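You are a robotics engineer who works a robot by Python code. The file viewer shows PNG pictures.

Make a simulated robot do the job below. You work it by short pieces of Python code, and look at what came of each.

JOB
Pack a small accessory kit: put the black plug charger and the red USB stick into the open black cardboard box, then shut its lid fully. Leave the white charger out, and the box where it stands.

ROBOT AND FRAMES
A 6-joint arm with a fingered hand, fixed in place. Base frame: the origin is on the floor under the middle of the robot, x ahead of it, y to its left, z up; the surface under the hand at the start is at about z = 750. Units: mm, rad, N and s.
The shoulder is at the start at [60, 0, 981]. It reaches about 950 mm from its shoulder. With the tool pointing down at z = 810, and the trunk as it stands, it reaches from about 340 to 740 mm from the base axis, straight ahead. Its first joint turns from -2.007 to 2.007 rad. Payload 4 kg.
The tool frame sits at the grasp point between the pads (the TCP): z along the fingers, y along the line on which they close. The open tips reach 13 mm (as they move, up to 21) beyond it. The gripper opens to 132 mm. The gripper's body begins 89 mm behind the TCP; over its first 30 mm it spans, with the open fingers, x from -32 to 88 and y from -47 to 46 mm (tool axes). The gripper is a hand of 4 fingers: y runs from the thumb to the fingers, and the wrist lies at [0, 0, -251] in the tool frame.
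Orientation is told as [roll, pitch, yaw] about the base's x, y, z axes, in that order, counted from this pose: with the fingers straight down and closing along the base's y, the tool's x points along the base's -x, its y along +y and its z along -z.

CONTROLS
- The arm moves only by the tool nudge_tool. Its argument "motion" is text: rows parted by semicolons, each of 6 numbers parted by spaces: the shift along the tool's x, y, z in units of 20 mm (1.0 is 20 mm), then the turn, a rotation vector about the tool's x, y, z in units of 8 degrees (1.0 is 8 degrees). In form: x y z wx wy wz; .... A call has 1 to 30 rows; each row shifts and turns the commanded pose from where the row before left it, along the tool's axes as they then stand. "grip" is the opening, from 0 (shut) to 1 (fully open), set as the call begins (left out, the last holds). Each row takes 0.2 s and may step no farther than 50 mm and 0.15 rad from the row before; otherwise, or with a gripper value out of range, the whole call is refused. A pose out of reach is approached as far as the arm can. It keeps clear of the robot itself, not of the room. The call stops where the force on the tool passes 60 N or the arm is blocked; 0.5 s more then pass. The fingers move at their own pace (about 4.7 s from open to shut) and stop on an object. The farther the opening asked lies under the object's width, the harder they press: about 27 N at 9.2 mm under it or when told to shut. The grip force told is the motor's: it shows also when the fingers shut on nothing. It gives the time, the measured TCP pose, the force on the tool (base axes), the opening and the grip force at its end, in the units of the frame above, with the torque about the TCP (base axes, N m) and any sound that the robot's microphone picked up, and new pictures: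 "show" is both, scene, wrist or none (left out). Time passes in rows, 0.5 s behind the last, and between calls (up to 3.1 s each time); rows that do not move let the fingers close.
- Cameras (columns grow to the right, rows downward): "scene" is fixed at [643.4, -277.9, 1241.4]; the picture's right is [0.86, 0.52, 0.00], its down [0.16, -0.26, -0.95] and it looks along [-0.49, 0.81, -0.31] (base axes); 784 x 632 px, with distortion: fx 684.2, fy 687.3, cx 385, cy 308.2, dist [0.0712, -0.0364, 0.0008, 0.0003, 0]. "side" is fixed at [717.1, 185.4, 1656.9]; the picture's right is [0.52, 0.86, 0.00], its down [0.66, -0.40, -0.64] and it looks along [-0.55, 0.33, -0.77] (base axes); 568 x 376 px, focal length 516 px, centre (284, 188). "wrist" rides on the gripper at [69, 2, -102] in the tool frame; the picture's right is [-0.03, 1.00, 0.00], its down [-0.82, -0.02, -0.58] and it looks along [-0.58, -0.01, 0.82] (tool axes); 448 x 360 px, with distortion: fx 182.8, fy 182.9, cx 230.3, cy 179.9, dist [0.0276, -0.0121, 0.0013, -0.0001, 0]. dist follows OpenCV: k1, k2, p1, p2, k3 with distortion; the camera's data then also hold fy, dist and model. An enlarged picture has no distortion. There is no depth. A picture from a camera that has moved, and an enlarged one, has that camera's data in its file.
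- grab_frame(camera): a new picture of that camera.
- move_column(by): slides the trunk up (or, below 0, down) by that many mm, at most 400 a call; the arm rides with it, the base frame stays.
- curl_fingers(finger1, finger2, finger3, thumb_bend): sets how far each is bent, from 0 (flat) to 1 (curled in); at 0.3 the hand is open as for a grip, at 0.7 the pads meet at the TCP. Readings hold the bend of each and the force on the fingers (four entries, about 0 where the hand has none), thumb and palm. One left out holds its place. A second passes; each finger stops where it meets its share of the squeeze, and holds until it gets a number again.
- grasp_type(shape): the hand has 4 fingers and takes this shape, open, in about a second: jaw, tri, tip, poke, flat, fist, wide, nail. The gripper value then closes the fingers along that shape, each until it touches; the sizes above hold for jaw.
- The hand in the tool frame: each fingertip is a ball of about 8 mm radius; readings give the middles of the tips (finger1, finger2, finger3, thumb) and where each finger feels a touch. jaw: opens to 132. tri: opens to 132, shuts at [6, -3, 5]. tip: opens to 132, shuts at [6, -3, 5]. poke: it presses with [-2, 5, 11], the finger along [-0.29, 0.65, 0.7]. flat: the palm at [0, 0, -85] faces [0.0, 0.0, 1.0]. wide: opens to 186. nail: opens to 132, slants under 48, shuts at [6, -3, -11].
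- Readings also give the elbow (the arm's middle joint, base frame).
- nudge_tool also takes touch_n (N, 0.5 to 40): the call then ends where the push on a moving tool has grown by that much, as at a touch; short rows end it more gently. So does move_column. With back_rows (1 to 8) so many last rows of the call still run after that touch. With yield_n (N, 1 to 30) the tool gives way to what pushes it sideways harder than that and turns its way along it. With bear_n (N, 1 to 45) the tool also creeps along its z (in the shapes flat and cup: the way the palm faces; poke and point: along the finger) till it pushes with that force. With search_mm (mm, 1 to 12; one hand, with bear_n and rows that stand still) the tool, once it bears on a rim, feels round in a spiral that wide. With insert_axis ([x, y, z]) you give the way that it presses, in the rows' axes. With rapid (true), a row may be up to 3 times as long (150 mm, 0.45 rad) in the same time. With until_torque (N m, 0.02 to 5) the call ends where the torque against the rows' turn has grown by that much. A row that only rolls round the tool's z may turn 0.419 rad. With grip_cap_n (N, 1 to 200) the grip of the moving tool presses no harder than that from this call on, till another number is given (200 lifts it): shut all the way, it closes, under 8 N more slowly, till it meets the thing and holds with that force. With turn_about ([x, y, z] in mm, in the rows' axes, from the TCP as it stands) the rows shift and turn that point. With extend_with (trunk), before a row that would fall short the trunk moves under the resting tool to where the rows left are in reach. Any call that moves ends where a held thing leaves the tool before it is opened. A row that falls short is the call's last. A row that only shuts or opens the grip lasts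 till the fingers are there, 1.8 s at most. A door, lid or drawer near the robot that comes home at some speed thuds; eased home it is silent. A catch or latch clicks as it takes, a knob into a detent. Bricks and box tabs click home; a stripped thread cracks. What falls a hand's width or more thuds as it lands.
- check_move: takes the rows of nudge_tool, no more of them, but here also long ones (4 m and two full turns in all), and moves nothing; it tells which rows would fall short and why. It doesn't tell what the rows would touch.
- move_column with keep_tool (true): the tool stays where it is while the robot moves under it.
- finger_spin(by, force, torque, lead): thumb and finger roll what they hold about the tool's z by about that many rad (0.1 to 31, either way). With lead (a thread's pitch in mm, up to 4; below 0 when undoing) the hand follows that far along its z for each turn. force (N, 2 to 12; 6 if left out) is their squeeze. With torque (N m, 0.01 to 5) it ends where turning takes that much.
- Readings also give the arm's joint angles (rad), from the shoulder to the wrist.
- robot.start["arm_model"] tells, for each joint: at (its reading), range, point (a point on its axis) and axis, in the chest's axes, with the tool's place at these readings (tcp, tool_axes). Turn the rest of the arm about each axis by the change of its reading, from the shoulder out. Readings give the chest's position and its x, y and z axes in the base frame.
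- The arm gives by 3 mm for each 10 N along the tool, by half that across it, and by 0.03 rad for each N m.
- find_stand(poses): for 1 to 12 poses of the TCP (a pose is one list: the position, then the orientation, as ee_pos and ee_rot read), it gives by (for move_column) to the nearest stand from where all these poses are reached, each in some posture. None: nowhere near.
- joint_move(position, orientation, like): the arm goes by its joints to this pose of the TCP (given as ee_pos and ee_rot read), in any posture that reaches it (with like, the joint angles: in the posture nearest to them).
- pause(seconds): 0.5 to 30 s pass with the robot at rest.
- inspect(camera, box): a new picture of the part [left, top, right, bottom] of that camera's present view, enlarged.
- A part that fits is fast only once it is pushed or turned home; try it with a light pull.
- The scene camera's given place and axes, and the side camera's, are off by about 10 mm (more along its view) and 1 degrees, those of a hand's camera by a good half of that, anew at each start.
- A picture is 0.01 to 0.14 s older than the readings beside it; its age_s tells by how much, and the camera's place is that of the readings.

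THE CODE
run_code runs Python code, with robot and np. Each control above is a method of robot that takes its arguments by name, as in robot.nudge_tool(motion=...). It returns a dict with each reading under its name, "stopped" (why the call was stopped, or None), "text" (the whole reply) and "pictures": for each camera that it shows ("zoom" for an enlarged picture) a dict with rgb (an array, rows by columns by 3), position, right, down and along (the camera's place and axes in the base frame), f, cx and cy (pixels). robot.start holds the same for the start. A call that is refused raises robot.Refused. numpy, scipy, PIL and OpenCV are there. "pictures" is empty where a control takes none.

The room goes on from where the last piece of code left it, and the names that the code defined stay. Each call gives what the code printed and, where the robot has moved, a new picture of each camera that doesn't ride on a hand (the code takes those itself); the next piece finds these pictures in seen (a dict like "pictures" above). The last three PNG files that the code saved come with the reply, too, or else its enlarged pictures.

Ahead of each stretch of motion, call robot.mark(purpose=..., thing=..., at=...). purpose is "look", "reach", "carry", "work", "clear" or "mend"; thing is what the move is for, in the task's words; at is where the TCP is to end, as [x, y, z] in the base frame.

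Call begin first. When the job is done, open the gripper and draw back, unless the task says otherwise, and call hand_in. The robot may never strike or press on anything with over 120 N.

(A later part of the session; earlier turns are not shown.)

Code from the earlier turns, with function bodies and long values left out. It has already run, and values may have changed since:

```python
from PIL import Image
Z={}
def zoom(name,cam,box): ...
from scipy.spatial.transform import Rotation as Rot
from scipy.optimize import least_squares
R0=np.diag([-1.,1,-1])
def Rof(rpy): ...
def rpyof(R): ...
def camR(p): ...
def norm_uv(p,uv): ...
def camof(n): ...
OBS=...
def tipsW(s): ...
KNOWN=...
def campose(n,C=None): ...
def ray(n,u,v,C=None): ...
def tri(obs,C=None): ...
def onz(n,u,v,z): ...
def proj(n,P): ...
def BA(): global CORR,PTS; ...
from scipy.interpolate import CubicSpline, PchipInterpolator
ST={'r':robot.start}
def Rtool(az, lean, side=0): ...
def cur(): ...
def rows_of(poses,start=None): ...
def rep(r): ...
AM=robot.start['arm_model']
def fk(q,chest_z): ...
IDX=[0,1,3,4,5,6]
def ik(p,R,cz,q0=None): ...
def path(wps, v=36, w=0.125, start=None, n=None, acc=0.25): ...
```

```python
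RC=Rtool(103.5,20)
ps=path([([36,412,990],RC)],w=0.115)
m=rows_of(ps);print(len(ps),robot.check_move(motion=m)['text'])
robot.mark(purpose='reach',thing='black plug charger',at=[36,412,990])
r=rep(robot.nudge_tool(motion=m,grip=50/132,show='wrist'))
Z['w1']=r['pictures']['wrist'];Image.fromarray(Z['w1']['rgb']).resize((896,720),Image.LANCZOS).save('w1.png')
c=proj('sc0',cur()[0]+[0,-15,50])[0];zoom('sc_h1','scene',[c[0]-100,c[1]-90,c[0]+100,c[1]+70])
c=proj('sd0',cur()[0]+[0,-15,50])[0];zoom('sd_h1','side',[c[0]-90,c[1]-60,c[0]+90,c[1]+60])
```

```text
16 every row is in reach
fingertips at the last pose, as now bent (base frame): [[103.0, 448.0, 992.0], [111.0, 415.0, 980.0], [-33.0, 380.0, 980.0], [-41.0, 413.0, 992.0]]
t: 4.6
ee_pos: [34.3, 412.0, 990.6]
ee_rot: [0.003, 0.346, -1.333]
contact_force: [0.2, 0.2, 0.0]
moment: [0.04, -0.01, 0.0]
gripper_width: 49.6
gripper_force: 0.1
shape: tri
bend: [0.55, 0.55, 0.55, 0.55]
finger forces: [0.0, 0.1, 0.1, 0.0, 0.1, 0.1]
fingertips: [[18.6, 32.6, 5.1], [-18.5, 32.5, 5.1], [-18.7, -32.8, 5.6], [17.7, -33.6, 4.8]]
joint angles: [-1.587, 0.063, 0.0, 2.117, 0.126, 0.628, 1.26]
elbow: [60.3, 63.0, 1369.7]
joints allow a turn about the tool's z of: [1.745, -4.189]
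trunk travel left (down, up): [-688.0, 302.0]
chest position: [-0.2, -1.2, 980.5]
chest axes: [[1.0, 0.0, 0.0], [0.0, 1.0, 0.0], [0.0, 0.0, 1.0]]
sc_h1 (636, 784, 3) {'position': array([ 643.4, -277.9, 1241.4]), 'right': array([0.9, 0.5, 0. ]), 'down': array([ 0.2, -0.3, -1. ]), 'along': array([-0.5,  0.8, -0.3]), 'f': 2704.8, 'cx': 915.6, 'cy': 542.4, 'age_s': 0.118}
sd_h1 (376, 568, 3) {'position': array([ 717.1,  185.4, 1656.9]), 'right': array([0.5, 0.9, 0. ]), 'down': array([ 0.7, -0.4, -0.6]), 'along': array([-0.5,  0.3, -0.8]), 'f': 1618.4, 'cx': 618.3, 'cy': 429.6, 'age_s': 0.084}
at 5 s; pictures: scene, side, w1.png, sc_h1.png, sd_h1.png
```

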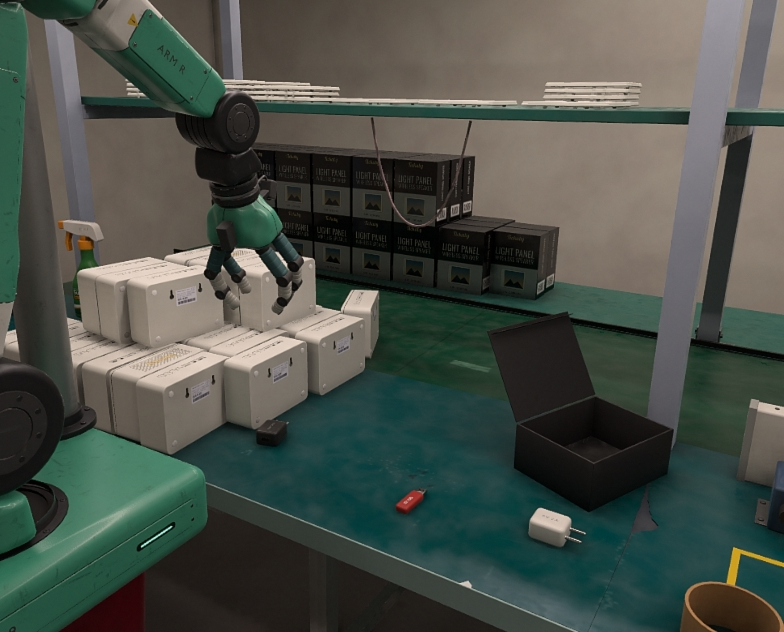

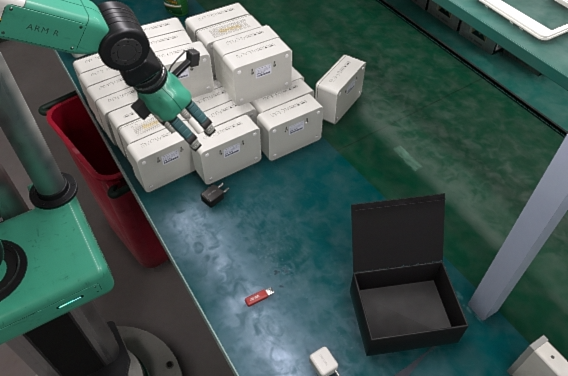

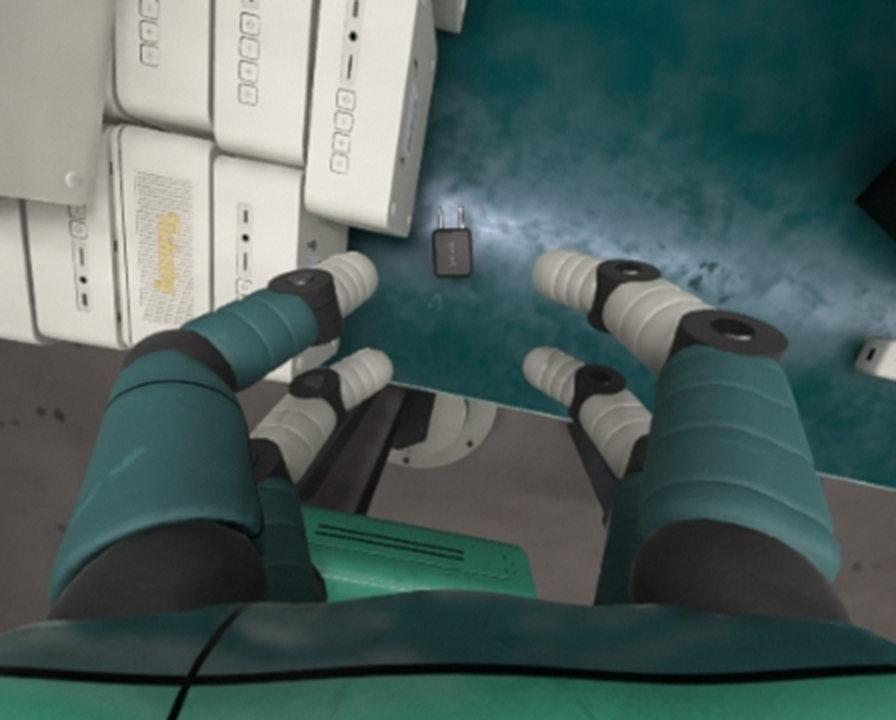

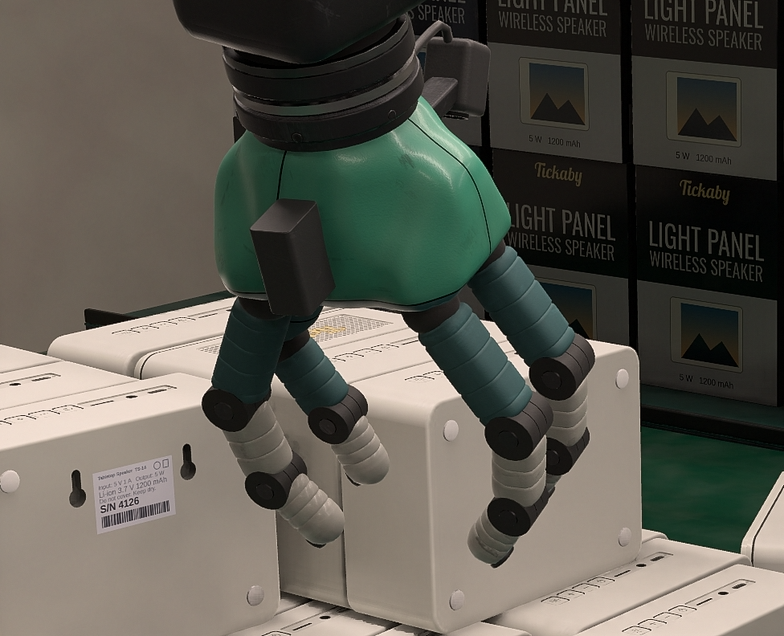

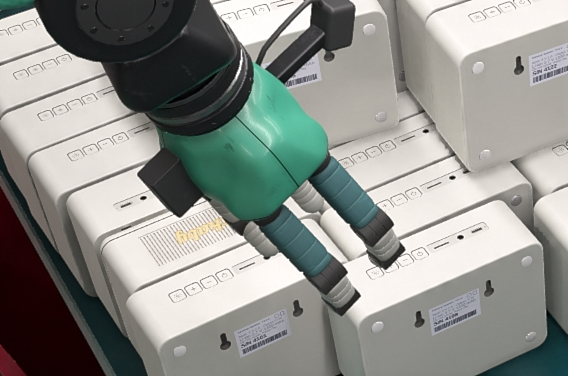

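```python
zoom('w1_a','wrist',[180,85,260,149])
zoom('w1_b','wrist',[140,60,230,132])
zoom('sd_c2','side',[180,130,285,212])
S1=ST['r']
p,R=cur()
def on_toolx(n,u,v,x,S=None):
    S=S or ST['r'];p=np.array(S['ee_pos']);R=Rof(S['ee_rot'])
    o,d=ray(n,u,v);o=R.T@(o-p);d=R.T@d;return o+d*(x-o[0])/d[0]
for nm,uv,x in [('f2 pip',(508,439),-29),('f2 dip',(507,517),-28),('f3 pip',(223,411),-29),('f3 dip',(263,491),-28),('f2tip',(490,541),-18.5),('f3tip',(322,523),-18.7),('thtip',(368,464),17.7),('f2base',(430,305),-18)]:
    print(nm,on_toolx('sc_h1',*uv,x))
print(on_toolx('w1',734/2,330/2,29),on_toolx('w1',629/2,269/2,28),on_toolx('w1',299/2,279/2,28),on_toolx('w1',555/2,272/2,18.6),on_toolx('w1',356/2,274/2,17.7))
```

```text
w1_a (358, 448, 3) {'position': array([  29.6,  440.7, 1107.9]), 'right': array([ 1. ,  0.2, -0. ]), 'down': array([ 0.2, -0.9,  0.3]), 'along': array([ 0. , -0.3, -1. ]), 'f': 1025.8, 'cx': 281.6, 'cy': 530.5, 'age_s': 0.032}
w1_b (358, 448, 3) {'position': array([  29.6,  440.7, 1107.9]), 'right': array([ 1. ,  0.2, -0. ]), 'down': array([ 0.2, -0.9,  0.3]), 'along': array([ 0. , -0.3, -1. ]), 'f': 915.7, 'cx': 449.2, 'cy': 596.5, 'age_s': 0.032}
sd_c2 (376, 568, 3) {'position': array([ 717.1,  185.4, 1656.9]), 'right': array([0.5, 0.9, 0. ]), 'down': array([ 0.7, -0.4, -0.6]), 'along': array([-0.5,  0.3, -0.8]), 'f': 2368.5, 'cx': 520.1, 'cy': 266.0, 'age_s': 0.084}
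f2 pip [-29.   54.  -45.6]
f2 dip [-28.   46.7 -12.4]
f3 pip [-29.  -52.1 -46. ]
f3 dip [-28.  -46.  -12.8]
f2tip [-18.5  32.5   6.1]
f3tip [-18.7 -32.4   5.9]
thtip [ 17.7 -32.    5.4]
f2base [-18.   29.7 -88.3]
[ 29.   51.2 -46.1] [ 28.   45.1 -15.2] [ 28.  -35.4 -16.8] [18.6 33.   7.1] [ 17.7 -30.   11.3]
at 5 s; pictures: w1_a.png, w1_b.png, sd_c2.png
```

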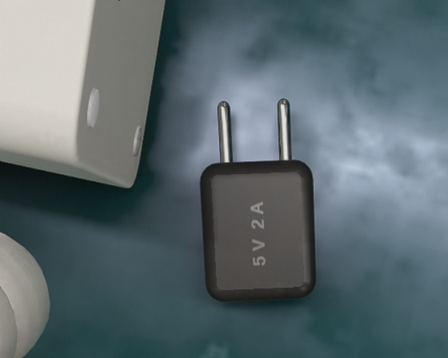

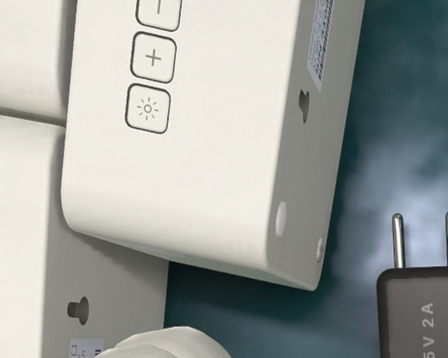

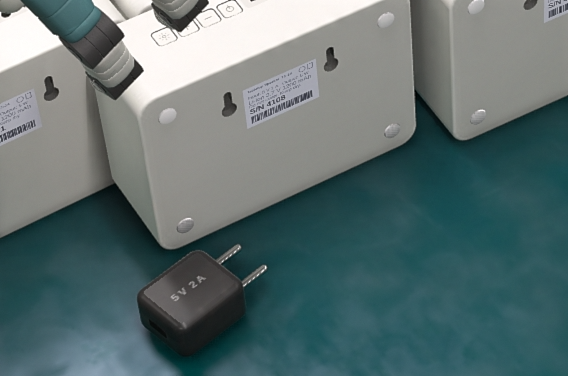

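```python
OBS['c_p1'].append(('w1_a',224,105));OBS['c_p2'].append(('w1_a',284,103));OBS['c_txt'].append(('w1_a',258,233));OBS['screw'].append(('w1_a',137,141))
OBS['s1']=[('sc_stack',392,389),('sd_c2',167,116),('w1_a',94,107)]
T=tipsW(S1)
KNOWN+=[(T[1],'sc_h1',490,540),(T[2],'sc_h1',322,522),(T[3],'sc_h1',367,464)]
BA()
for z in (769,):
  c=[onz('w1_a',*uv,z) for uv in [(200,180),(205,288),(313,177),(316,285),(257,161),(261,301)]]
  for a in c: print(a)
  print('w',np.linalg.norm(c[0]-c[2]),np.linalg.norm(c[1]-c[3]),'l',np.linalg.norm(c[4]-c[5]))
  d=(c[0]+c[2]-c[1]-c[3]);print(np.degrees(np.arctan2(d[1],d[0])),(c[4]+c[5])/2)
print('speaker',onz('w1_a',130,188,760),onz('w1_a',0,156,760),onz('w1_b',72,231,850))
```

```text
cost 36.86978753514655 n 84 table 752.1270491659008
[[  0.8  -8.1 -16.9   0.9   0.5  -0.6]
 [  3.3  -0.3  11.9   0.    0.5   0.8]
 [  0.4   5.1   1.1  -0.1   0.3  -0. ]]
b_hn [366.6 558.8 820.5]
b_hf [435.  713.7 820.2]
b_ff [553.1 662.3 820.1]
b_fn [485.9 506.3 820.2]
g_hn [366.5 558.4 752. ]
g_fn [485.7 506.2 752.3]
g_ff [553.3 662.7 752.2]
l_n [304.1 585.2 937.5]
l_f [372.5 741.7 937. ]
u_c1 [281.8 432.6 758. ]
u_c2 [293. 432. 758.]
u_h1 [284.1 426.3 758.5]
u_h2 [289.9 426.3 758.3]
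u_txt [284.8 393.5 760.4]
st1 [287.  451.5 752.1]
c_p1 [  3.6 473.  764.7]
c_p2 [ 21.7 477.8 764.2]
c_txt [ 22.2 437.6 775.2]
screw [-21.  456.6 766.9]
s2 [-19.1 573.4 844.7]
s3 [-21.2 574.  767.1]
s4 [-71.8 333.7 845.6]
s6 [-185.7  547.8  952.1]
s7 [-107.   591.3  951.5]
s8 [-102.   708.7  951.8]
s9 [-10.5 617.7 845.3]
s10 [ -6.2 735.5 844.7]
s1 [-20.8 457.  844.5]
[  0.8 449.4 769. ]
[  8.8 417.4 769. ]
[ 35.3 457.8 769. ]
[ 43.5 425.9 769. ]
[ 17.1 458.7 769. ]
[ 27.2 417.2 769. ]
w 35.4300829449803 35.75772194048071 l 42.69573152328089
104.17236717248247 [ 22.2 438.  769. ]
speaker [-21.6 442.6 760. ] [-63.9 443.3 760. ] [-72.9 442.  850. ]
at 5 s; pictures: none, as the robot has not moved
```

```python
RC=Rtool(104.2,6)
ax=np.array([np.cos(np.radians(104.2)),np.sin(np.radians(104.2)),0])
G=np.array([22.2,437.9,766.0])-3*ax
PIN=np.array([18.2,-0.4,5])
PG=G-RC@PIN
pre=PG-RC[:,2]*26
ps=path([(PG-RC[:,2]*115,Rtool(104.2,8)),(pre,RC)],v=28,w=0.07)
m=rows_of(ps);print(PG,pre,len(ps),robot.check_move(motion=m)['text'])
robot.mark(purpose='reach',thing='black plug charger',at=pre.round(1).tolist())
r=rep(robot.nudge_tool(motion=m,show='wrist'))
Z['w2']=r['pictures']['wrist'];Image.fromarray(Z['w2']['rgb']).resize((896,720),Image.LANCZOS).save('w2.png')
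zoom('w2_a','wrist',[140,60,320,204])
zoom('sc_h2','scene',[210,360,330,456]);
```

```text
[ 27.9 417.  769.1] [ 28.6 414.4 794.9] 10 every row is in reach
fingertips at the last pose, as now bent (base frame): [[56.0, 441.0, 792.0], [65.0, 406.0, 788.0], [1.0, 390.0, 788.0], [-8.0, 425.0, 792.0]]
t: 6.9
ee_pos: [27.8, 413.8, 795.1]
ee_rot: [-0.004, 0.111, -1.328]
contact_force: [-0.1, -0.9, 0.6]
moment: [0.03, 0.01, -0.02]
gripper_width: 49.6
gripper_force: 0.0
shape: tri
bend: [0.55, 0.55, 0.55, 0.55]
finger forces: [0.0, 0.0, 0.0, 0.0, 0.0, 0.0]
fingertips: [[18.6, 32.6, 5.1], [-18.5, 32.5, 5.1], [-18.7, -32.8, 5.6], [17.7, -33.6, 4.8]]
joint angles: [-1.634, 0.524, 0.0, 2.178, 0.07, 0.333, 1.325]
elbow: [44.9, 229.6, 1298.7]
joints allow a turn about the tool's z of: [1.571, -4.363]
trunk travel left (down, up): [-688.0, 302.0]
chest position: [-0.2, -1.2, 980.6]
chest axes: [[1.0, 0.0, 0.0], [0.0, 1.0, 0.0], [0.0, 0.0, 1.0]]
w2_a (358, 448, 3) {'position': array([ 16.8, 470.8, 904.6]), 'right': array([ 1. ,  0.2, -0. ]), 'down': array([ 0.2, -0.9,  0.5]), 'along': array([ 0.1, -0.5, -0.9]), 'f': 457.8, 'cx': 224.6, 'cy': 298.0, 'age_s': 0.024}
sc_h2 (636, 784, 3) {'position': array([ 643.4, -277.9, 1241.4]), 'right': array([0.9, 0.5, 0. ]), 'down': array([ 0.2, -0.3, -1. ]), 'along': array([-0.5,  0.8, -0.3]), 'f': 4492.7, 'cx': 1143.7, 'cy': -331.3, 'age_s': 0.077}
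at 7 s; pictures: scene, side, w2.png, w2_a.png, sc_h2.png
```

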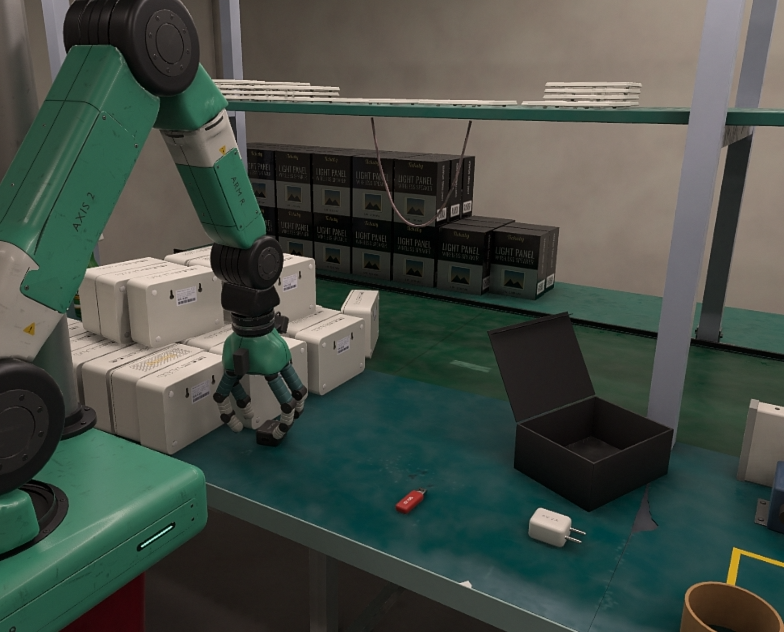

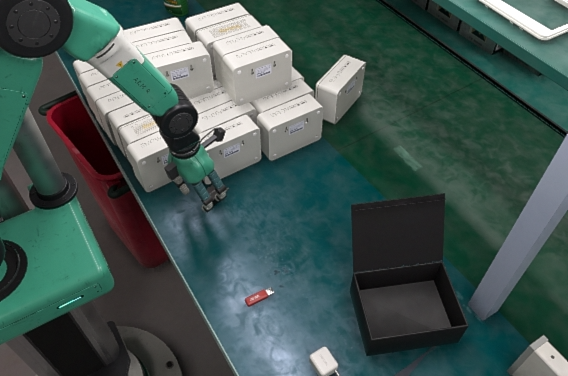

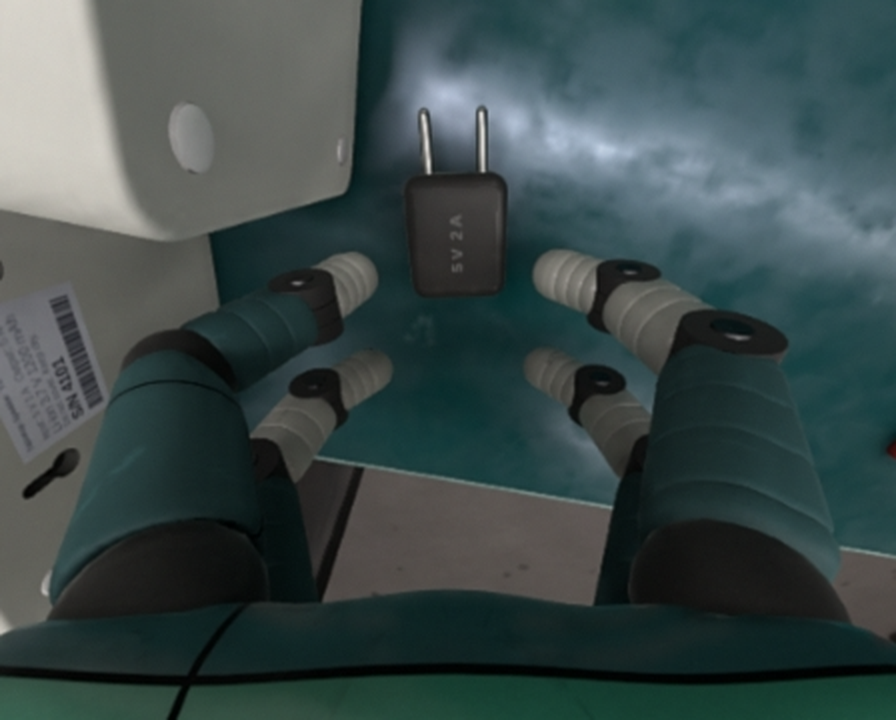

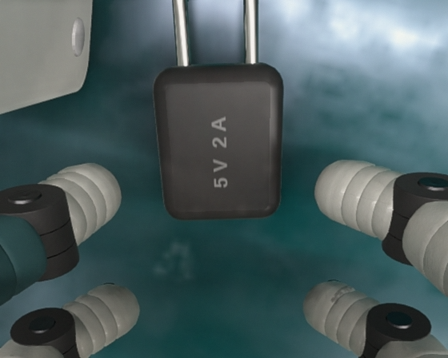

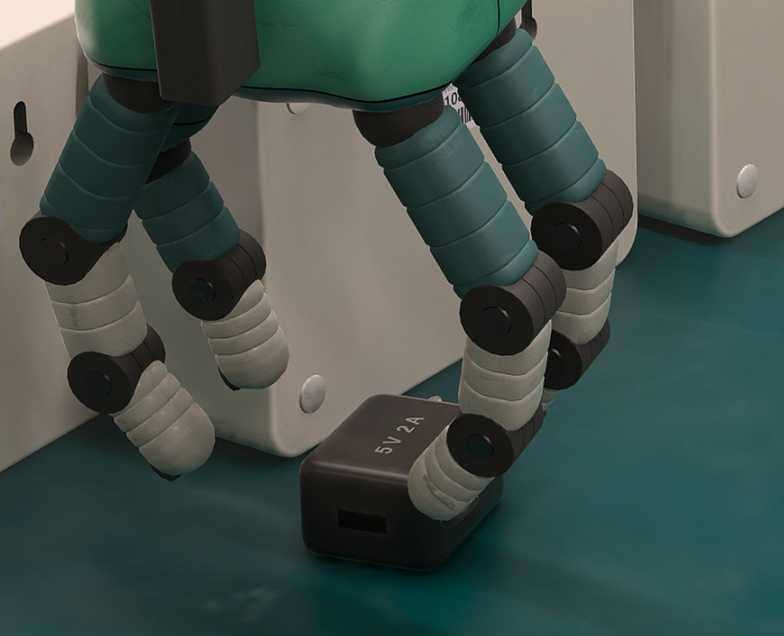

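```python
S2=ST['r'];T=tipsW(S2)
OBS['c_txt'].append(('w2_a',220,152));OBS['screw'].append(('w2_a',79,37));OBS['s1'].append(('w2',192/2-.25,138/2-.25))
OBS['c_p1'].append(('w2',424/2-.25,112/2-.25));OBS['c_p2'].append(('w2',482/2-.25,110/2-.25))
KNOWN+=[(T[1],'sc_h2',443,486),(T[2],'sc_h2',181,441),(T[3],'sc_h2',255,356),(T[0],'w2_a',345,191),(T[3],'w2_a',91,193),(T[1],'w2_a',330,307),(T[2],'w2_a',113,309)]
BA()
for z in (770,):
  c=[onz('w2_a',*uv,z) for uv in [(153,90),(163,200),(283,88),(280,198),(218,64),(221,219)]]
  print('w',np.linalg.norm(c[0]-c[2]),np.linalg.norm(c[1]-c[3]),'l',np.linalg.norm(c[4]-c[5]))
  d=(c[0]+c[2]-c[1]-c[3]);print(np.degrees(np.arctan2(d[1],d[0])),(c[4]+c[5])/2)
```

```text
cost 44.727467628485115 n 108 table 749.4780388196972
[[  2.4  -5.6 -17.9   1.    0.4  -0.5]
 [  5.3   0.5  11.    0.1   0.4   0.7]
 [ -1.2   7.9   1.2   0.4   0.6  -0.1]]
b_hn [366.  560.5 818. ]
b_hf [434.4 716.  817.7]
b_ff [553.1 664.5 817.5]
b_fn [485.6 508.  817.5]
g_hn [365.9 560.  749.5]
g_fn [485.4 508.  749.3]
g_ff [553.2 664.8 749.4]
l_n [303.8 586.6 935.9]
l_f [372.2 743.7 935.2]
u_c1 [281.3 433.5 756. ]
u_c2 [292.6 432.9 756. ]
u_h1 [283.6 427.2 756.6]
u_h2 [289.5 427.2 756.3]
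u_txt [284.4 394.4 758.4]
st1 [286.3 452.7 749.7]
c_p1 [  3.  473.4 763.8]
c_p2 [ 21.2 478.1 763.4]
c_txt [ 21.9 437.7 774.5]
screw [-21.4 456.8 766.1]
s2 [-19.7 573.8 844.1]
s3 [-21.9 574.4 766.4]
s4 [-72.2 333.6 845. ]
s6 [-186.   547.7  952.2]
s7 [-107.4  591.5  951.3]
s8 [-102.5  709.   951.7]
s9 [-11.2 618.2 844.6]
s10 [ -7.  736.1 844.1]
s1 [-21.4 456.9 844. ]
w 35.582424904243304 35.77998348544631 l 43.138606240831635
104.32934815972402 [ 21.8 438.4 770. ]
at 7 s; pictures: none, as the robot has not moved
```

```python
G=np.array([21.9,438.2,765.3])-2.5*ax
PG=G-RC@PIN
ps=path([(PG,RC)],n=4)
robot.mark(purpose='reach',thing='black plug charger',at=PG.round(1).tolist())
r=rep(robot.nudge_tool(motion=rows_of(ps),touch_n=8))
STILL=lambda n:'; '.join(['0 0 0 0 0 0']*n)
if r['stopped'] is None:
    r=rep(robot.nudge_tool(motion=STILL(2),grip=27/132,show='wrist'))
zoom('w3_a','wrist',[140,60,320,204])
zoom('sc_h3','scene',[210,370,330,466]);
```

```text
t: 8.4
ee_pos: [28.3, 418.4, 768.9]
ee_rot: [-0.002, 0.103, -1.321]
contact_force: [-0.3, -0.1, 0.4]
moment: [-0.01, 0.05, 0.01]
gripper_width: 49.6
gripper_force: 0.0
shape: tri
bend: [0.55, 0.55, 0.55, 0.55]
finger forces: [0.0, 0.0, 0.0, 0.0, 0.0, 0.1]
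fingertips: [[18.6, 32.6, 5.1], [-18.5, 32.5, 5.1], [-18.7, -32.8, 5.6], [17.7, -33.6, 4.8]]
joint angles: [-1.634, 0.595, 0.0, 2.168, 0.073, 0.279, 1.312]
elbow: [45.3, 249.2, 1281.0]
joints allow a turn about the tool's z of: [1.571, -4.363]
trunk travel left (down, up): [-688.0, 302.0]
chest position: [-0.2, -1.2, 980.5]
chest axes: [[1.0, 0.0, 0.0], [0.0, 1.0, -0.0001], [0.0, 0.0001, 1.0]]
t: 10.0
ee_pos: [28.0, 418.3, 769.2]
ee_rot: [-0.002, 0.103, -1.321]
contact_force: [0.5, -0.7, 0.5]
mean force: [0.17, 0.03, 0.01]
moment: [0.0, -0.02, 0.0]
gripper_width: 27.0
gripper_force: 5.1
shape: tri
bend: [0.61, 0.71, 0.71, 0.61]
finger forces: [8.7, 0.0, 0.0, 0.0, 8.5, 0.0]
fingertips: [[18.0, 24.0, 4.6], [-18.3, 8.4, 1.3], [-18.0, -7.1, 1.5], [18.3, -23.1, 5.0]]
touch: [[18.2, 17.3, 5.2], -, -, [17.6, -18.5, 4.7]]
joint angles: [-1.634, 0.593, 0.0, 2.168, 0.072, 0.281, 1.314]
elbow: [46.7, 246.7, 1282.9]
joints allow a turn about the tool's z of: [1.571, -4.363]
trunk travel left (down, up): [-688.0, 302.0]
chest position: [-0.2, -1.2, 980.6]
chest axes: [[1.0, 0.0, 0.0], [0.0, 1.0, 0.0], [0.0, 0.0, 1.0]]
w3_a (358, 448, 3) {'position': array([ 16.4, 475.4, 876.2]), 'right': array([ 1. ,  0.2, -0. ]), 'down': array([ 0.2, -0.8,  0.5]), 'along': array([ 0.1, -0.5, -0.9]), 'f': 457.8, 'cx': 224.6, 'cy': 298.0, 'age_s': 0.051}
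sc_h3 (636, 784, 3) {'position': array([ 643.4, -277.9, 1241.4]), 'right': array([0.9, 0.5, 0. ]), 'down': array([ 0.2, -0.3, -1. ]), 'along': array([-0.5,  0.8, -0.3]), 'f': 4492.7, 'cx': 1143.7, 'cy': -396.3, 'age_s': 0.07}
at 10 s; pictures: scene, side, w3_a.png, sc_h3.png
```

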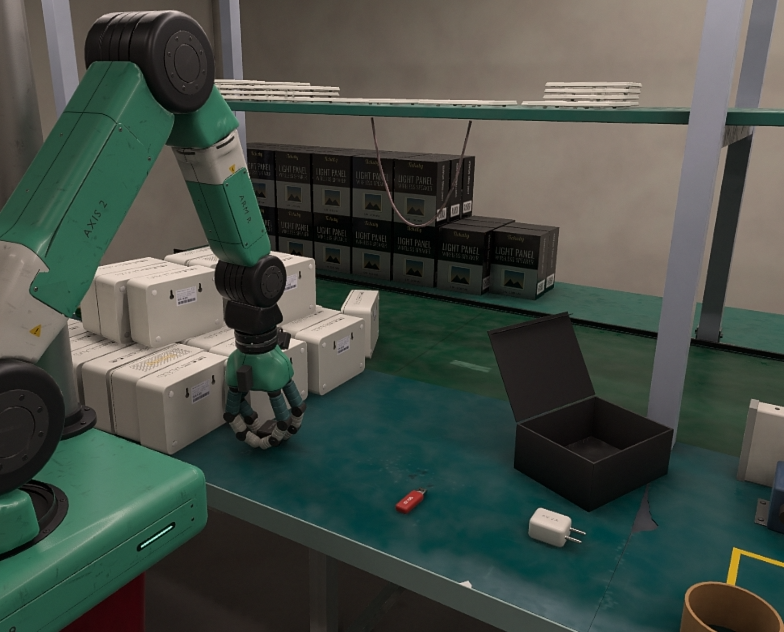

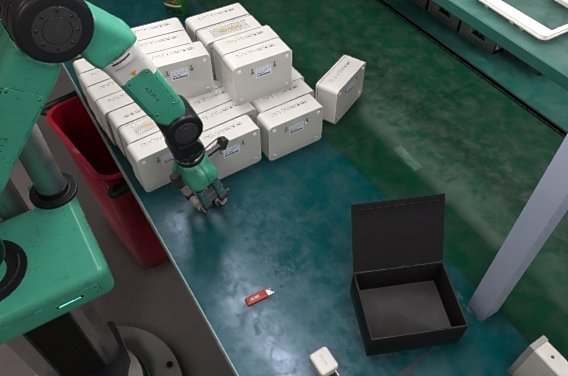

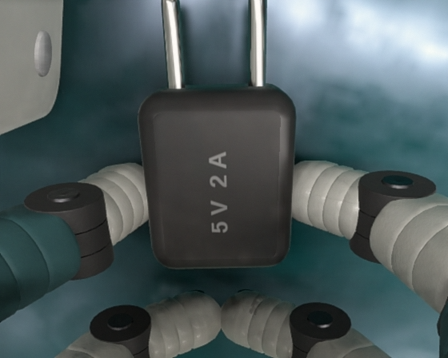

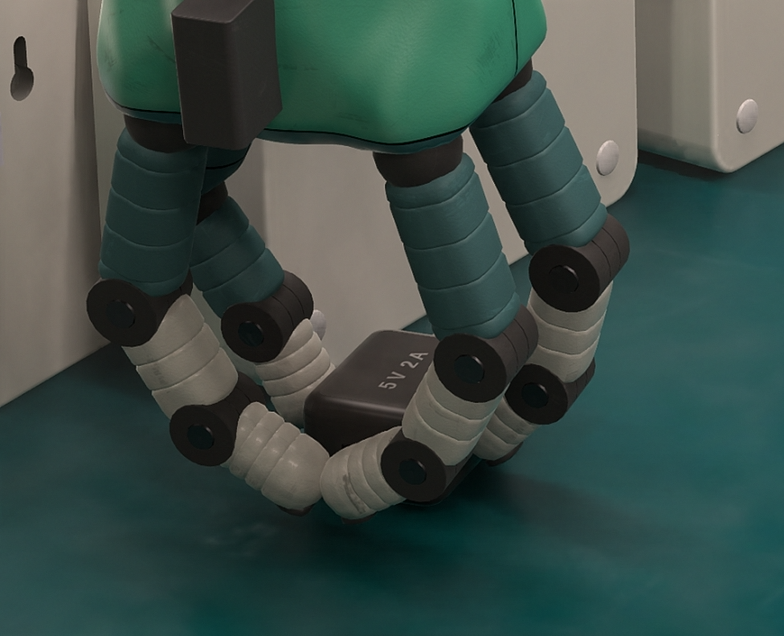

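```python
S3=ST['r']
for nm,uv,x in [('f2 pip',(468,369),-29),('f2 dip',(409,471),-28),('f3 pip',(118,314),-29),('f3 dip',(197,436),-28),('f1 pip',(562,279),7),('f1 dip',(535,395),8)]:
    print(nm,on_toolx('sc_h3',*uv,x))
print('pip r',on_toolx('sc_h3',434,362,-28.5),on_toolx('sc_h3',511,372,-28.5))
zoom('sd_b1','side',[345,255,400,291]);zoom('sd_b2','side',[355,320,410,356]);zoom('sd_b3','side',[420,300,475,336]);zoom('sd_b4','side',[410,250,465,286])
im=np.vstack([np.hstack([Z['sd_b1']['rgb'],Z['sd_b4']['rgb']]),np.hstack([Z['sd_b2']['rgb'],Z['sd_b3']['rgb']])])
zoom('sc_lip','scene',[535,300,590,344])
zoom('sc_hinge','scene',[500,400,555,444])
Image.fromarray((255*(im/255.)**0.6).astype(np.uint8)).save('corners.png')
```

```text
f2 pip [-29.   41.8 -41.1]
f2 dip [-28.   24.8 -11.4]
f3 pip [-29.  -42.9 -41.5]
f3 dip [-28.  -27.2 -11.7]
f1 pip [  7.   48.6 -43.7]
f1 dip [  8.   39.1 -11.2]
pip r [-28.5  33.6 -41.2] [-28.5  51.8 -41.7]
sd_b1 (376, 568, 3) {'position': array([ 717.1,  185.4, 1656.9]), 'right': array([0.5, 0.9, 0. ]), 'down': array([ 0.7, -0.4, -0.6]), 'along': array([-0.5,  0.3, -0.8]), 'f': 5334.3, 'cx': -630.0, 'cy': -689.8, 'age_s': 0.103}
sd_b2 (376, 568, 3) {'position': array([ 717.1,  185.4, 1656.9]), 'right': array([0.5, 0.9, 0. ]), 'down': array([ 0.7, -0.4, -0.6]), 'along': array([-0.5,  0.3, -0.8]), 'f': 5334.3, 'cx': -733.2, 'cy': -1361.1, 'age_s': 0.103}
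sd_b3 (376, 568, 3) {'position': array([ 717.1,  185.4, 1656.9]), 'right': array([0.5, 0.9, 0. ]), 'down': array([ 0.7, -0.4, -0.6]), 'along': array([-0.5,  0.3, -0.8]), 'f': 5334.3, 'cx': -1404.5, 'cy': -1154.5, 'age_s': 0.103}
sd_b4 (376, 568, 3) {'position': array([ 717.1,  185.4, 1656.9]), 'right': array([0.5, 0.9, 0. ]), 'down': array([ 0.7, -0.4, -0.6]), 'along': array([-0.5,  0.3, -0.8]), 'f': 5334.3, 'cx': -1301.2, 'cy': -638.2, 'age_s': 0.103}
sc_lip (636, 784, 3) {'position': array([ 643.4, -277.9, 1241.4]), 'right': array([0.9, 0.5, 0. ]), 'down': array([ 0.2, -0.3, -1. ]), 'along': array([-0.5,  0.8, -0.3]), 'f': 9877.4, 'cx': -2157.0, 'cy': 120.6, 'age_s': 0.07}
sc_hinge (636, 784, 3) {'position': array([ 643.4, -277.9, 1241.4]), 'right': array([0.9, 0.5, 0. ]), 'down': array([ 0.2, -0.3, -1. ]), 'along': array([-0.5,  0.8, -0.3]), 'f': 9819.2, 'cx': -1642.0, 'cy': -1298.5, 'age_s': 0.07}
at 10 s; pictures: sc_lip.png, sc_hinge.png, corners.png
```

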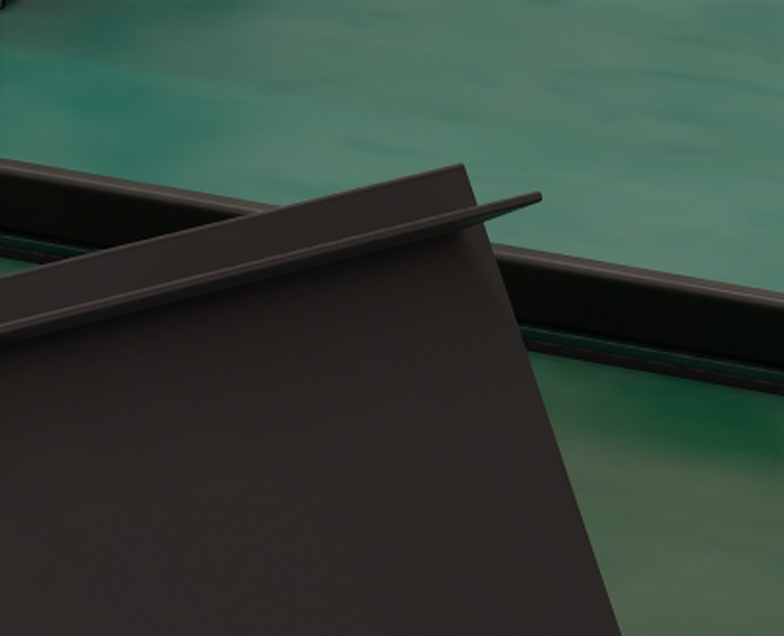

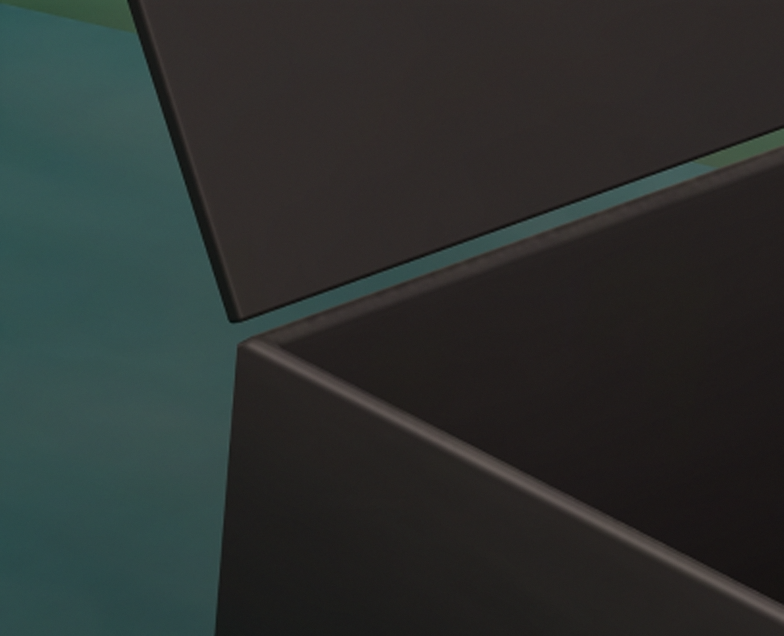

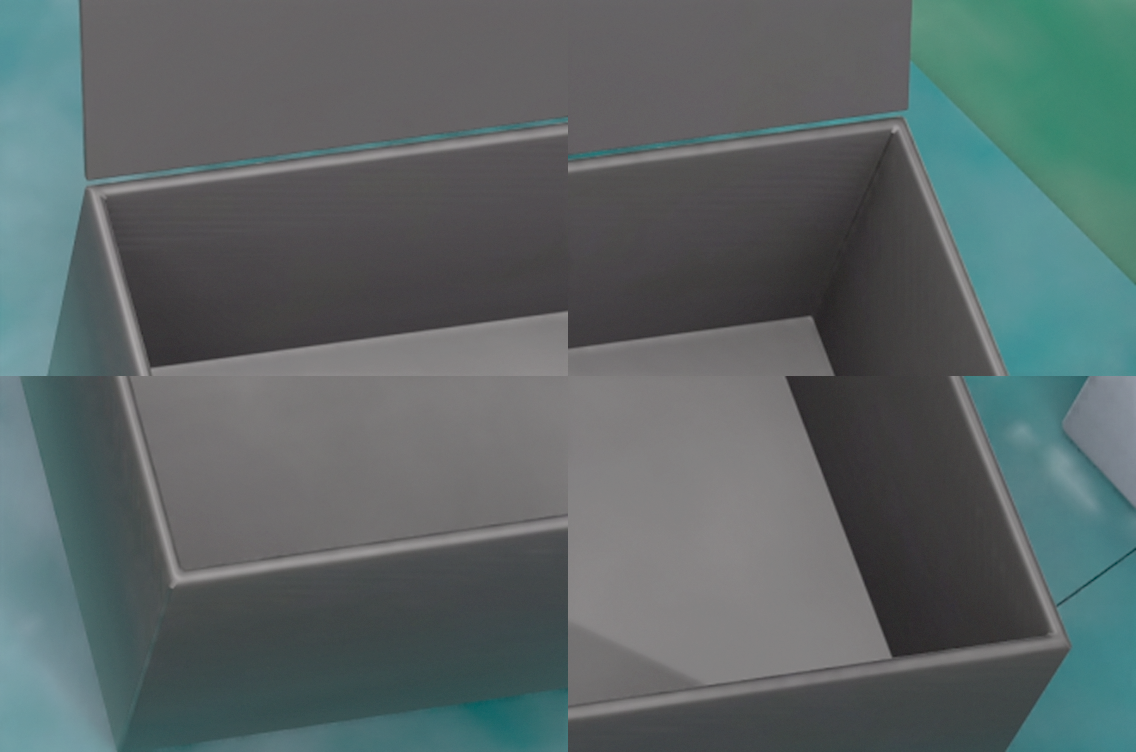

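```python
OBS['b_hn']=[('sc_hinge',238,343),('sd_b1',88,186)]
OBS['b_hf']=[('sc_box',440,278),('sd_b4',904-568,117)]
OBS['b_ff']=[('sc_box',661,371),('sd_b3',1071-568,646-376)]
OBS['b_fn']=[('sc_box',433,473),('sd_b2',171,589-376),('w0_b',183,241)]
import io,contextlib
def qBA():
    b=io.StringIO()
    with contextlib.redirect_stdout(b): BA()
    print('\n'.join(l for l in b.getvalue().split('\n') if not l.startswith(('s','c_'))))
qBA()
def boxframe():
    global BC,bh,bf,RIM
    c=np.array([PTS[k] for k in ('b_hn','b_hf','b_ff','b_fn')]);BC=c.mean(0);RIM=BC[2];BC=BC*[1,1,0]
    h=(c[1]+c[2]-c[0]-c[3])/2;f=(c[2]+c[3]-c[0]-c[1])/2
    a=(np.arctan2(h[1],h[0])+np.arctan2(f[1],f[0])+np.pi/2)/2
    bh=np.array([np.cos(a),np.sin(a),0]);bf=np.array([np.sin(a),-np.cos(a),0])
    print('box',BC,RIM,np.degrees(a),np.linalg.norm(h),np.linalg.norm(f));return np.degrees(a)
AZ=boxframe()
ez=np.array([0,0,1.])
def B(f,h,z): return BC+f*bf+h*bh+z*ez
def toB(P): P=np.array(P)-BC; return np.array([P@bf,P@bh,P@ez]).T
def hand_spheres(ytip):
    pip=np.array([np.interp(ytip,[8,24,32.5,74],[42.3,48.6,53,66]),np.interp(ytip,[8,24,32.5,74],[-41.3,-43.7,-46,-54])])
    dip=np.array([np.interp(ytip,[8,24,32.5,74],[26,39.1,46.4,77]),np.interp(ytip,[8,24,32.5,74],[-11.5,-11.5,-12.6,-18])])
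    S=[]
    for x in (18,-18):
        for s in (1,-1):
            J=[np.array([30,-85.]),pip,dip,np.array([ytip,5.])]
            for a,b,r in zip(J,J[1:],(10,9.5,8.3)):
                for t in np.linspace(0,1,5):
                    q=a+(b-a)*t;S.append([x,s*q[0],q[1],r])
    for x in (-22,0,22):
        for y in (-34,-12,12,34):
            for z in (-100,-125): S.append([x,y,z,13])
    S+=[[72,2,-106,19],[50,2,-115,12],[-38,0,-102,13],[0,0,-170,42],[0,0,-215,50],[0,0,-251,58]]
    return np.array(S)
def sdbox(P,c,R,hs):
    q=np.abs((P-c)@R)-hs;return np.linalg.norm(np.maximum(q,0),axis=1)+np.minimum(q.max(1),0)
def obstacles(lid=120):
    RB=np.array([bf,bh,ez]).T;zc=(RIM+750)/2;hz=(RIM-750)/2
    a=np.radians(lid);u=bf*np.cos(a)+ez*np.sin(a);n=-bf*np.sin(a)+ez*np.cos(a)
    return {'hinge':(B(-64.1,0,zc),RB,[1.3,85,hz]),'front':(B(64.1,0,zc),RB,[1.3,85,hz]),'near':(B(0,-83.8,zc),RB,[65.3,1.3,hz]),'far':(B(0,83.8,zc),RB,[65.3,1.3,hz]),
    'floor':(B(0,0,752),RB,[65,85,1.3]),
    'lid':(B(-66,0,RIM+1.5)+u*67,np.array([u,bh,n]).T,[67,85.5,1.3]),'post':(np.array([527,753,1200]),np.eye(3),[21,21,450]),
    'shelf':(np.array([0,930,1225]),np.eye(3),[1000,155,20]),
    'spk':(np.array([-50,516,805]),np.eye(3),[28.5,73.5,55]),'spk2':(np.array([-150,394,805]),np.eye(3),[78,74,55]),'white':(np.array([462,434,763]),np.eye(3),[35,22,13])}
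def clear(poses,S,lid=120):
    out={}
    for k,(c,Rm,hs) in obstacles(lid).items():
        out[k]=round(min((sdbox(p+S[:,:3]@R.T,c,Rm,np.array(hs))-S[:,3]).min() for p,R in poses),1)
    return {k:float(v) for k,v in out.items() if v<80}
p,R=cur()
ay=np.cross(ax,ez)
CH=[np.r_[R.T@(np.array([21.9,438.2,763])+a*ax+b*ay+c*ez-p),4] for a in (-17.5,0,17.5) for b in (-13.8,13.8) for c in (-8,8)]+[np.r_[R.T@(np.array([21.9,438.2,763])+38.5*ax+b*ay-p),2] for b in (-9.5,9.5)]
SC=np.vstack([hand_spheres(24),CH])
RP=Rtool(AZ+90,6,-20)
print(toB(BC+RP[:,2]*100))
PP=B(-11,24,772.5)-RP@PIN
wps=[(p+[3,-3,28],R),(np.array([215,448,862]),Rtool(128,6,-6)),(B(2,-95,880),Rtool(AZ+86,6,-16)),(PP+[0,0,88]-10*bh,RP)]
ps=path(wps,v=38,acc=0.25)
m=rows_of(ps);print(len(ps),robot.check_move(motion=m)['text'])
print(clear(ps,SC))
ps2=path([(PP,RP)],start=ps[-1],n=8)
print(clear(ps2,SC),clear(ps2,hand_spheres(30)))
q=ST['r']['joint angles']
for a,b in ps+ps2[-1:]:
    q,e=ik(a,b,980.5,q);print(a,np.round(q,2).tolist(),round(e,1))
```

```text
cost 43.846209754297625 n 108 table 749.3556377852841
[[  2.1  -5.4 -18.2   1.1   0.5  -0.5]
 [  5.8   0.5  11.1   0.1   0.4   0.7]
 [ -1.2   7.9   1.3   0.4   0.6  -0.1]]
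b_hn [365.7 560.4 817.5]
b_hf [434.2 717.  817.3]
b_ff [553.5 665.1 817.2]
b_fn [485.7 508.1 817.2]
g_hn [365.8 560.1 749.4]
g_fn [485.4 508.1 749.2]
g_ff [553.3 665.2 749.3]
l_n [303.8 586.6 936. ]
l_f [372.3 743.6 935.4]
u_c1 [281.3 433.6 755.9]
u_c2 [292.5 433.  755.9]
u_h1 [283.6 427.3 756.4]
u_h2 [289.5 427.3 756.2]
u_txt [284.4 394.5 758.3]

box [459.8 612.6   0. ] 817.3303461439087 66.48725388037198 170.96291381600594 130.51191963098438
[ -9.8  34.2 -93.5]
20 every row is in reach
fingertips at the last pose, as now bent (base frame): [[465.0, 652.0, 869.0], [492.0, 623.0, 863.0], [485.0, 609.0, 858.0], [446.0, 612.0, 853.0]]
{'hinge': 36.7, 'front': 41.5, 'near': 37.1, 'far': 57.7, 'lid': 26.6, 'post': 72.9, 'spk': 10.2, 'spk2': 39.8}
{'hinge': 8.8, 'front': 22.5, 'near': 32.4, 'far': 17.5, 'floor': -0.9, 'lid': 11.8, 'post': 63.0} {'hinge': 42.6, 'front': 22.5, 'near': 29.1, 'far': 12.9, 'floor': -3.0, 'lid': 22.4, 'post': 58.4}
[ 28.1 417.8 773.3] [-1.63, 0.58, 0.0, 2.17, 0.07, 0.29, 1.32] 0.0
[ 29.  416.2 785.9] [-1.63, 0.55, 0.0, 2.17, 0.07, 0.33, 1.32] 0.0
[ 32.1 415.3 800.1] [-1.62, 0.51, 0.0, 2.16, 0.06, 0.37, 1.32] 0.0
[ 43.  416.6 813.5] [-1.6, 0.48, 0.0, 2.15, 0.06, 0.4, 1.28] 0.0
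[ 68.7 420.4 828.2] [-1.54, 0.46, 0.0, 2.13, 0.05, 0.45, 1.17] 0.0
[107.5 426.8 841.3] [-1.45, 0.44, 0.0, 2.09, 0.05, 0.49, 0.99] 0.0
[151.2 434.7 851.4] [-1.35, 0.45, 0.0, 2.04, 0.05, 0.53, 0.8] 0.0
[193.6 443.2 858.8] [-1.26, 0.46, 0.0, 1.98, 0.05, 0.57, 0.61] 0.0
[230.3 451.6 864.1] [-1.19, 0.49, 0.0, 1.91, 0.06, 0.6, 0.45] 0.0
[268.2 460.8 868.6] [-1.12, 0.52, 0.0, 1.84, 0.08, 0.62, 0.29] 0.0
[307.4 471.3 872.7] [-1.06, 0.56, 0.0, 1.75, 0.11, 0.65, 0.12] 0.0
[345.6 483.5 876. ] [-1.0, 0.61, 0.0, 1.64, 0.15, 0.69, -0.04] 0.0
[380.7 497.7 878.4] [-0.95, 0.66, 0.0, 1.53, 0.18, 0.73, -0.17] 0.0
[410.3 514.2 879.8] [-0.92, 0.73, 0.0, 1.4, 0.2, 0.78, -0.26] 0.0
[432.8 534.4 879.5] [-0.9, 0.79, 0.0, 1.27, 0.21, 0.83, -0.31] 0.0
[449.6 561.1 875.6] [-0.9, 0.88, 0.0, 1.11, 0.22, 0.88, -0.33] 0.0
[460.7 586.3 870.8] [-0.91, 0.96, 0.0, 0.95, 0.21, 0.94, -0.32] 0.0
[467.3 605.5 866.8] [-0.92, 1.04, 0.0, 0.8, 0.21, 1.0, -0.3] 0.0
[470.8 617.3 864.2] [-0.93, 1.09, 0.0, 0.7, 0.2, 1.04, -0.29] 0.0
[471.8 621.2 863.4] [-0.93, 1.11, 0.0, 0.66, 0.2, 1.06, -0.29] 0.0
[475.8 630.4 775.4] [-0.93, 1.24, 0.0, 0.66, 0.22, 0.93, -0.31] 0.0
at 10 s; pictures: scene, side
```

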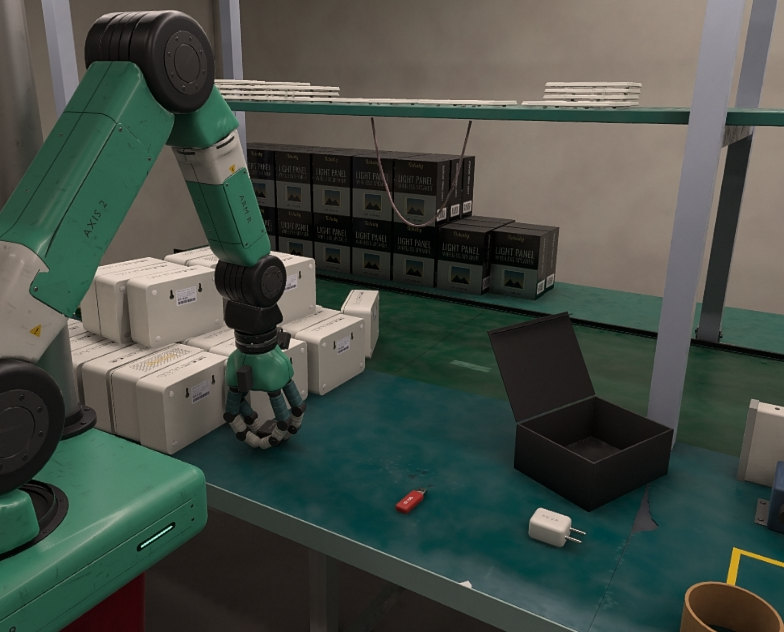

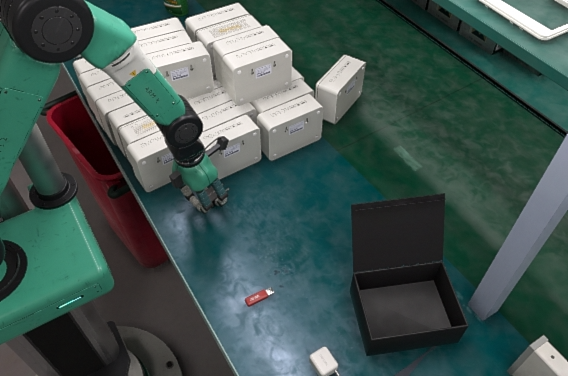

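```python
RP=Rtool(AZ+90,4,-18)
PP=B(-6,21,772.5)-RP@PIN
p,R=cur()
wps=[(p+[3,-3,28],R),(np.array([215,452,860]),Rtool(128,5.5,-6)),(B(5,-95,874),Rtool(AZ+86,4.5,-15)),(PP+[0,0,72]-8*bh,RP)]
ps=path(wps,v=34,acc=0.25)
m=rows_of(ps);print(len(ps),robot.check_move(motion=m)['text']);print(clear(ps,SC))
robot.mark(purpose='carry',thing='black plug charger',at=PP.round(1).tolist())
r=rep(robot.nudge_tool(motion=m,show='wrist'))
Z['w4']=r['pictures']['wrist'];Image.fromarray(Z['w4']['rgb']).resize((896,720),Image.LANCZOS).save('w4.png')
zoom('sc_h4','scene',[490,310,690,470]);zoom('sd_h4','side',[330,215,510,335]);
```

```text
22 every row is in reach
fingertips at the last pose, as now bent (base frame): [[469.0, 649.0, 852.0], [496.0, 620.0, 849.0], [489.0, 606.0, 844.0], [451.0, 609.0, 838.0]]
{'hinge': 23.6, 'front': 29.2, 'near': 30.8, 'far': 48.1, 'floor': 71.6, 'lid': 22.6, 'post': 72.9, 'spk': 10.1, 'spk2': 39.7}
t: 14.9
ee_pos: [475.7, 620.1, 849.4]
ee_rot: [0.312, 0.065, -0.411]
contact_force: [0.0, -0.5, -0.4]
moment: [0.0, 0.0, -0.03]
gripper_width: 29.2
gripper_force: 7.3
shape: tri
bend: [0.6, 0.66, 0.66, 0.61]
finger forces: [5.1, 0.0, 0.1, 0.1, 5.3, 0.0]
fingertips: [[18.0, 24.0, 4.6], [-18.0, 16.3, 3.1], [-17.3, -16.1, 2.6], [18.3, -23.1, 5.0]]
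touch: [[18.5, 19.4, 5.7], -, -, [18.4, -16.9, 5.2]]
joint angles: [-0.935, 1.152, 0.0, 0.604, 0.145, 1.098, -0.26]
elbow: [279.4, 298.0, 1105.8]
joints allow a turn about the tool's z of: [3.142, -2.618]
trunk travel left (down, up): [-688.0, 302.0]
chest position: [-0.2, -1.2, 980.5]
chest axes: [[1.0, 0.0, 0.0], [0.0, 1.0, 0.0], [0.0, 0.0, 1.0]]
sc_h4 (636, 784, 3) {'position': array([ 643.4, -277.9, 1241.4]), 'right': array([0.9, 0.5, 0. ]), 'down': array([ 0.2, -0.3, -1. ]), 'along': array([-0.5,  0.8, -0.3]), 'f': 2725.8, 'cx': -415.8, 'cy': -4.3, 'age_s': 0.07}
sd_h4 (376, 568, 3) {'position': array([ 717.1,  185.4, 1656.9]), 'right': array([0.5, 0.9, 0. ]), 'down': array([ 0.7, -0.4, -0.6]), 'along': array([-0.5,  0.3, -0.8]), 'f': 1618.4, 'cx': -142.1, 'cy': -84.6, 'age_s': 0.103}
at 15 s; pictures: scene, side, w4.png, sc_h4.png, sd_h4.png
```

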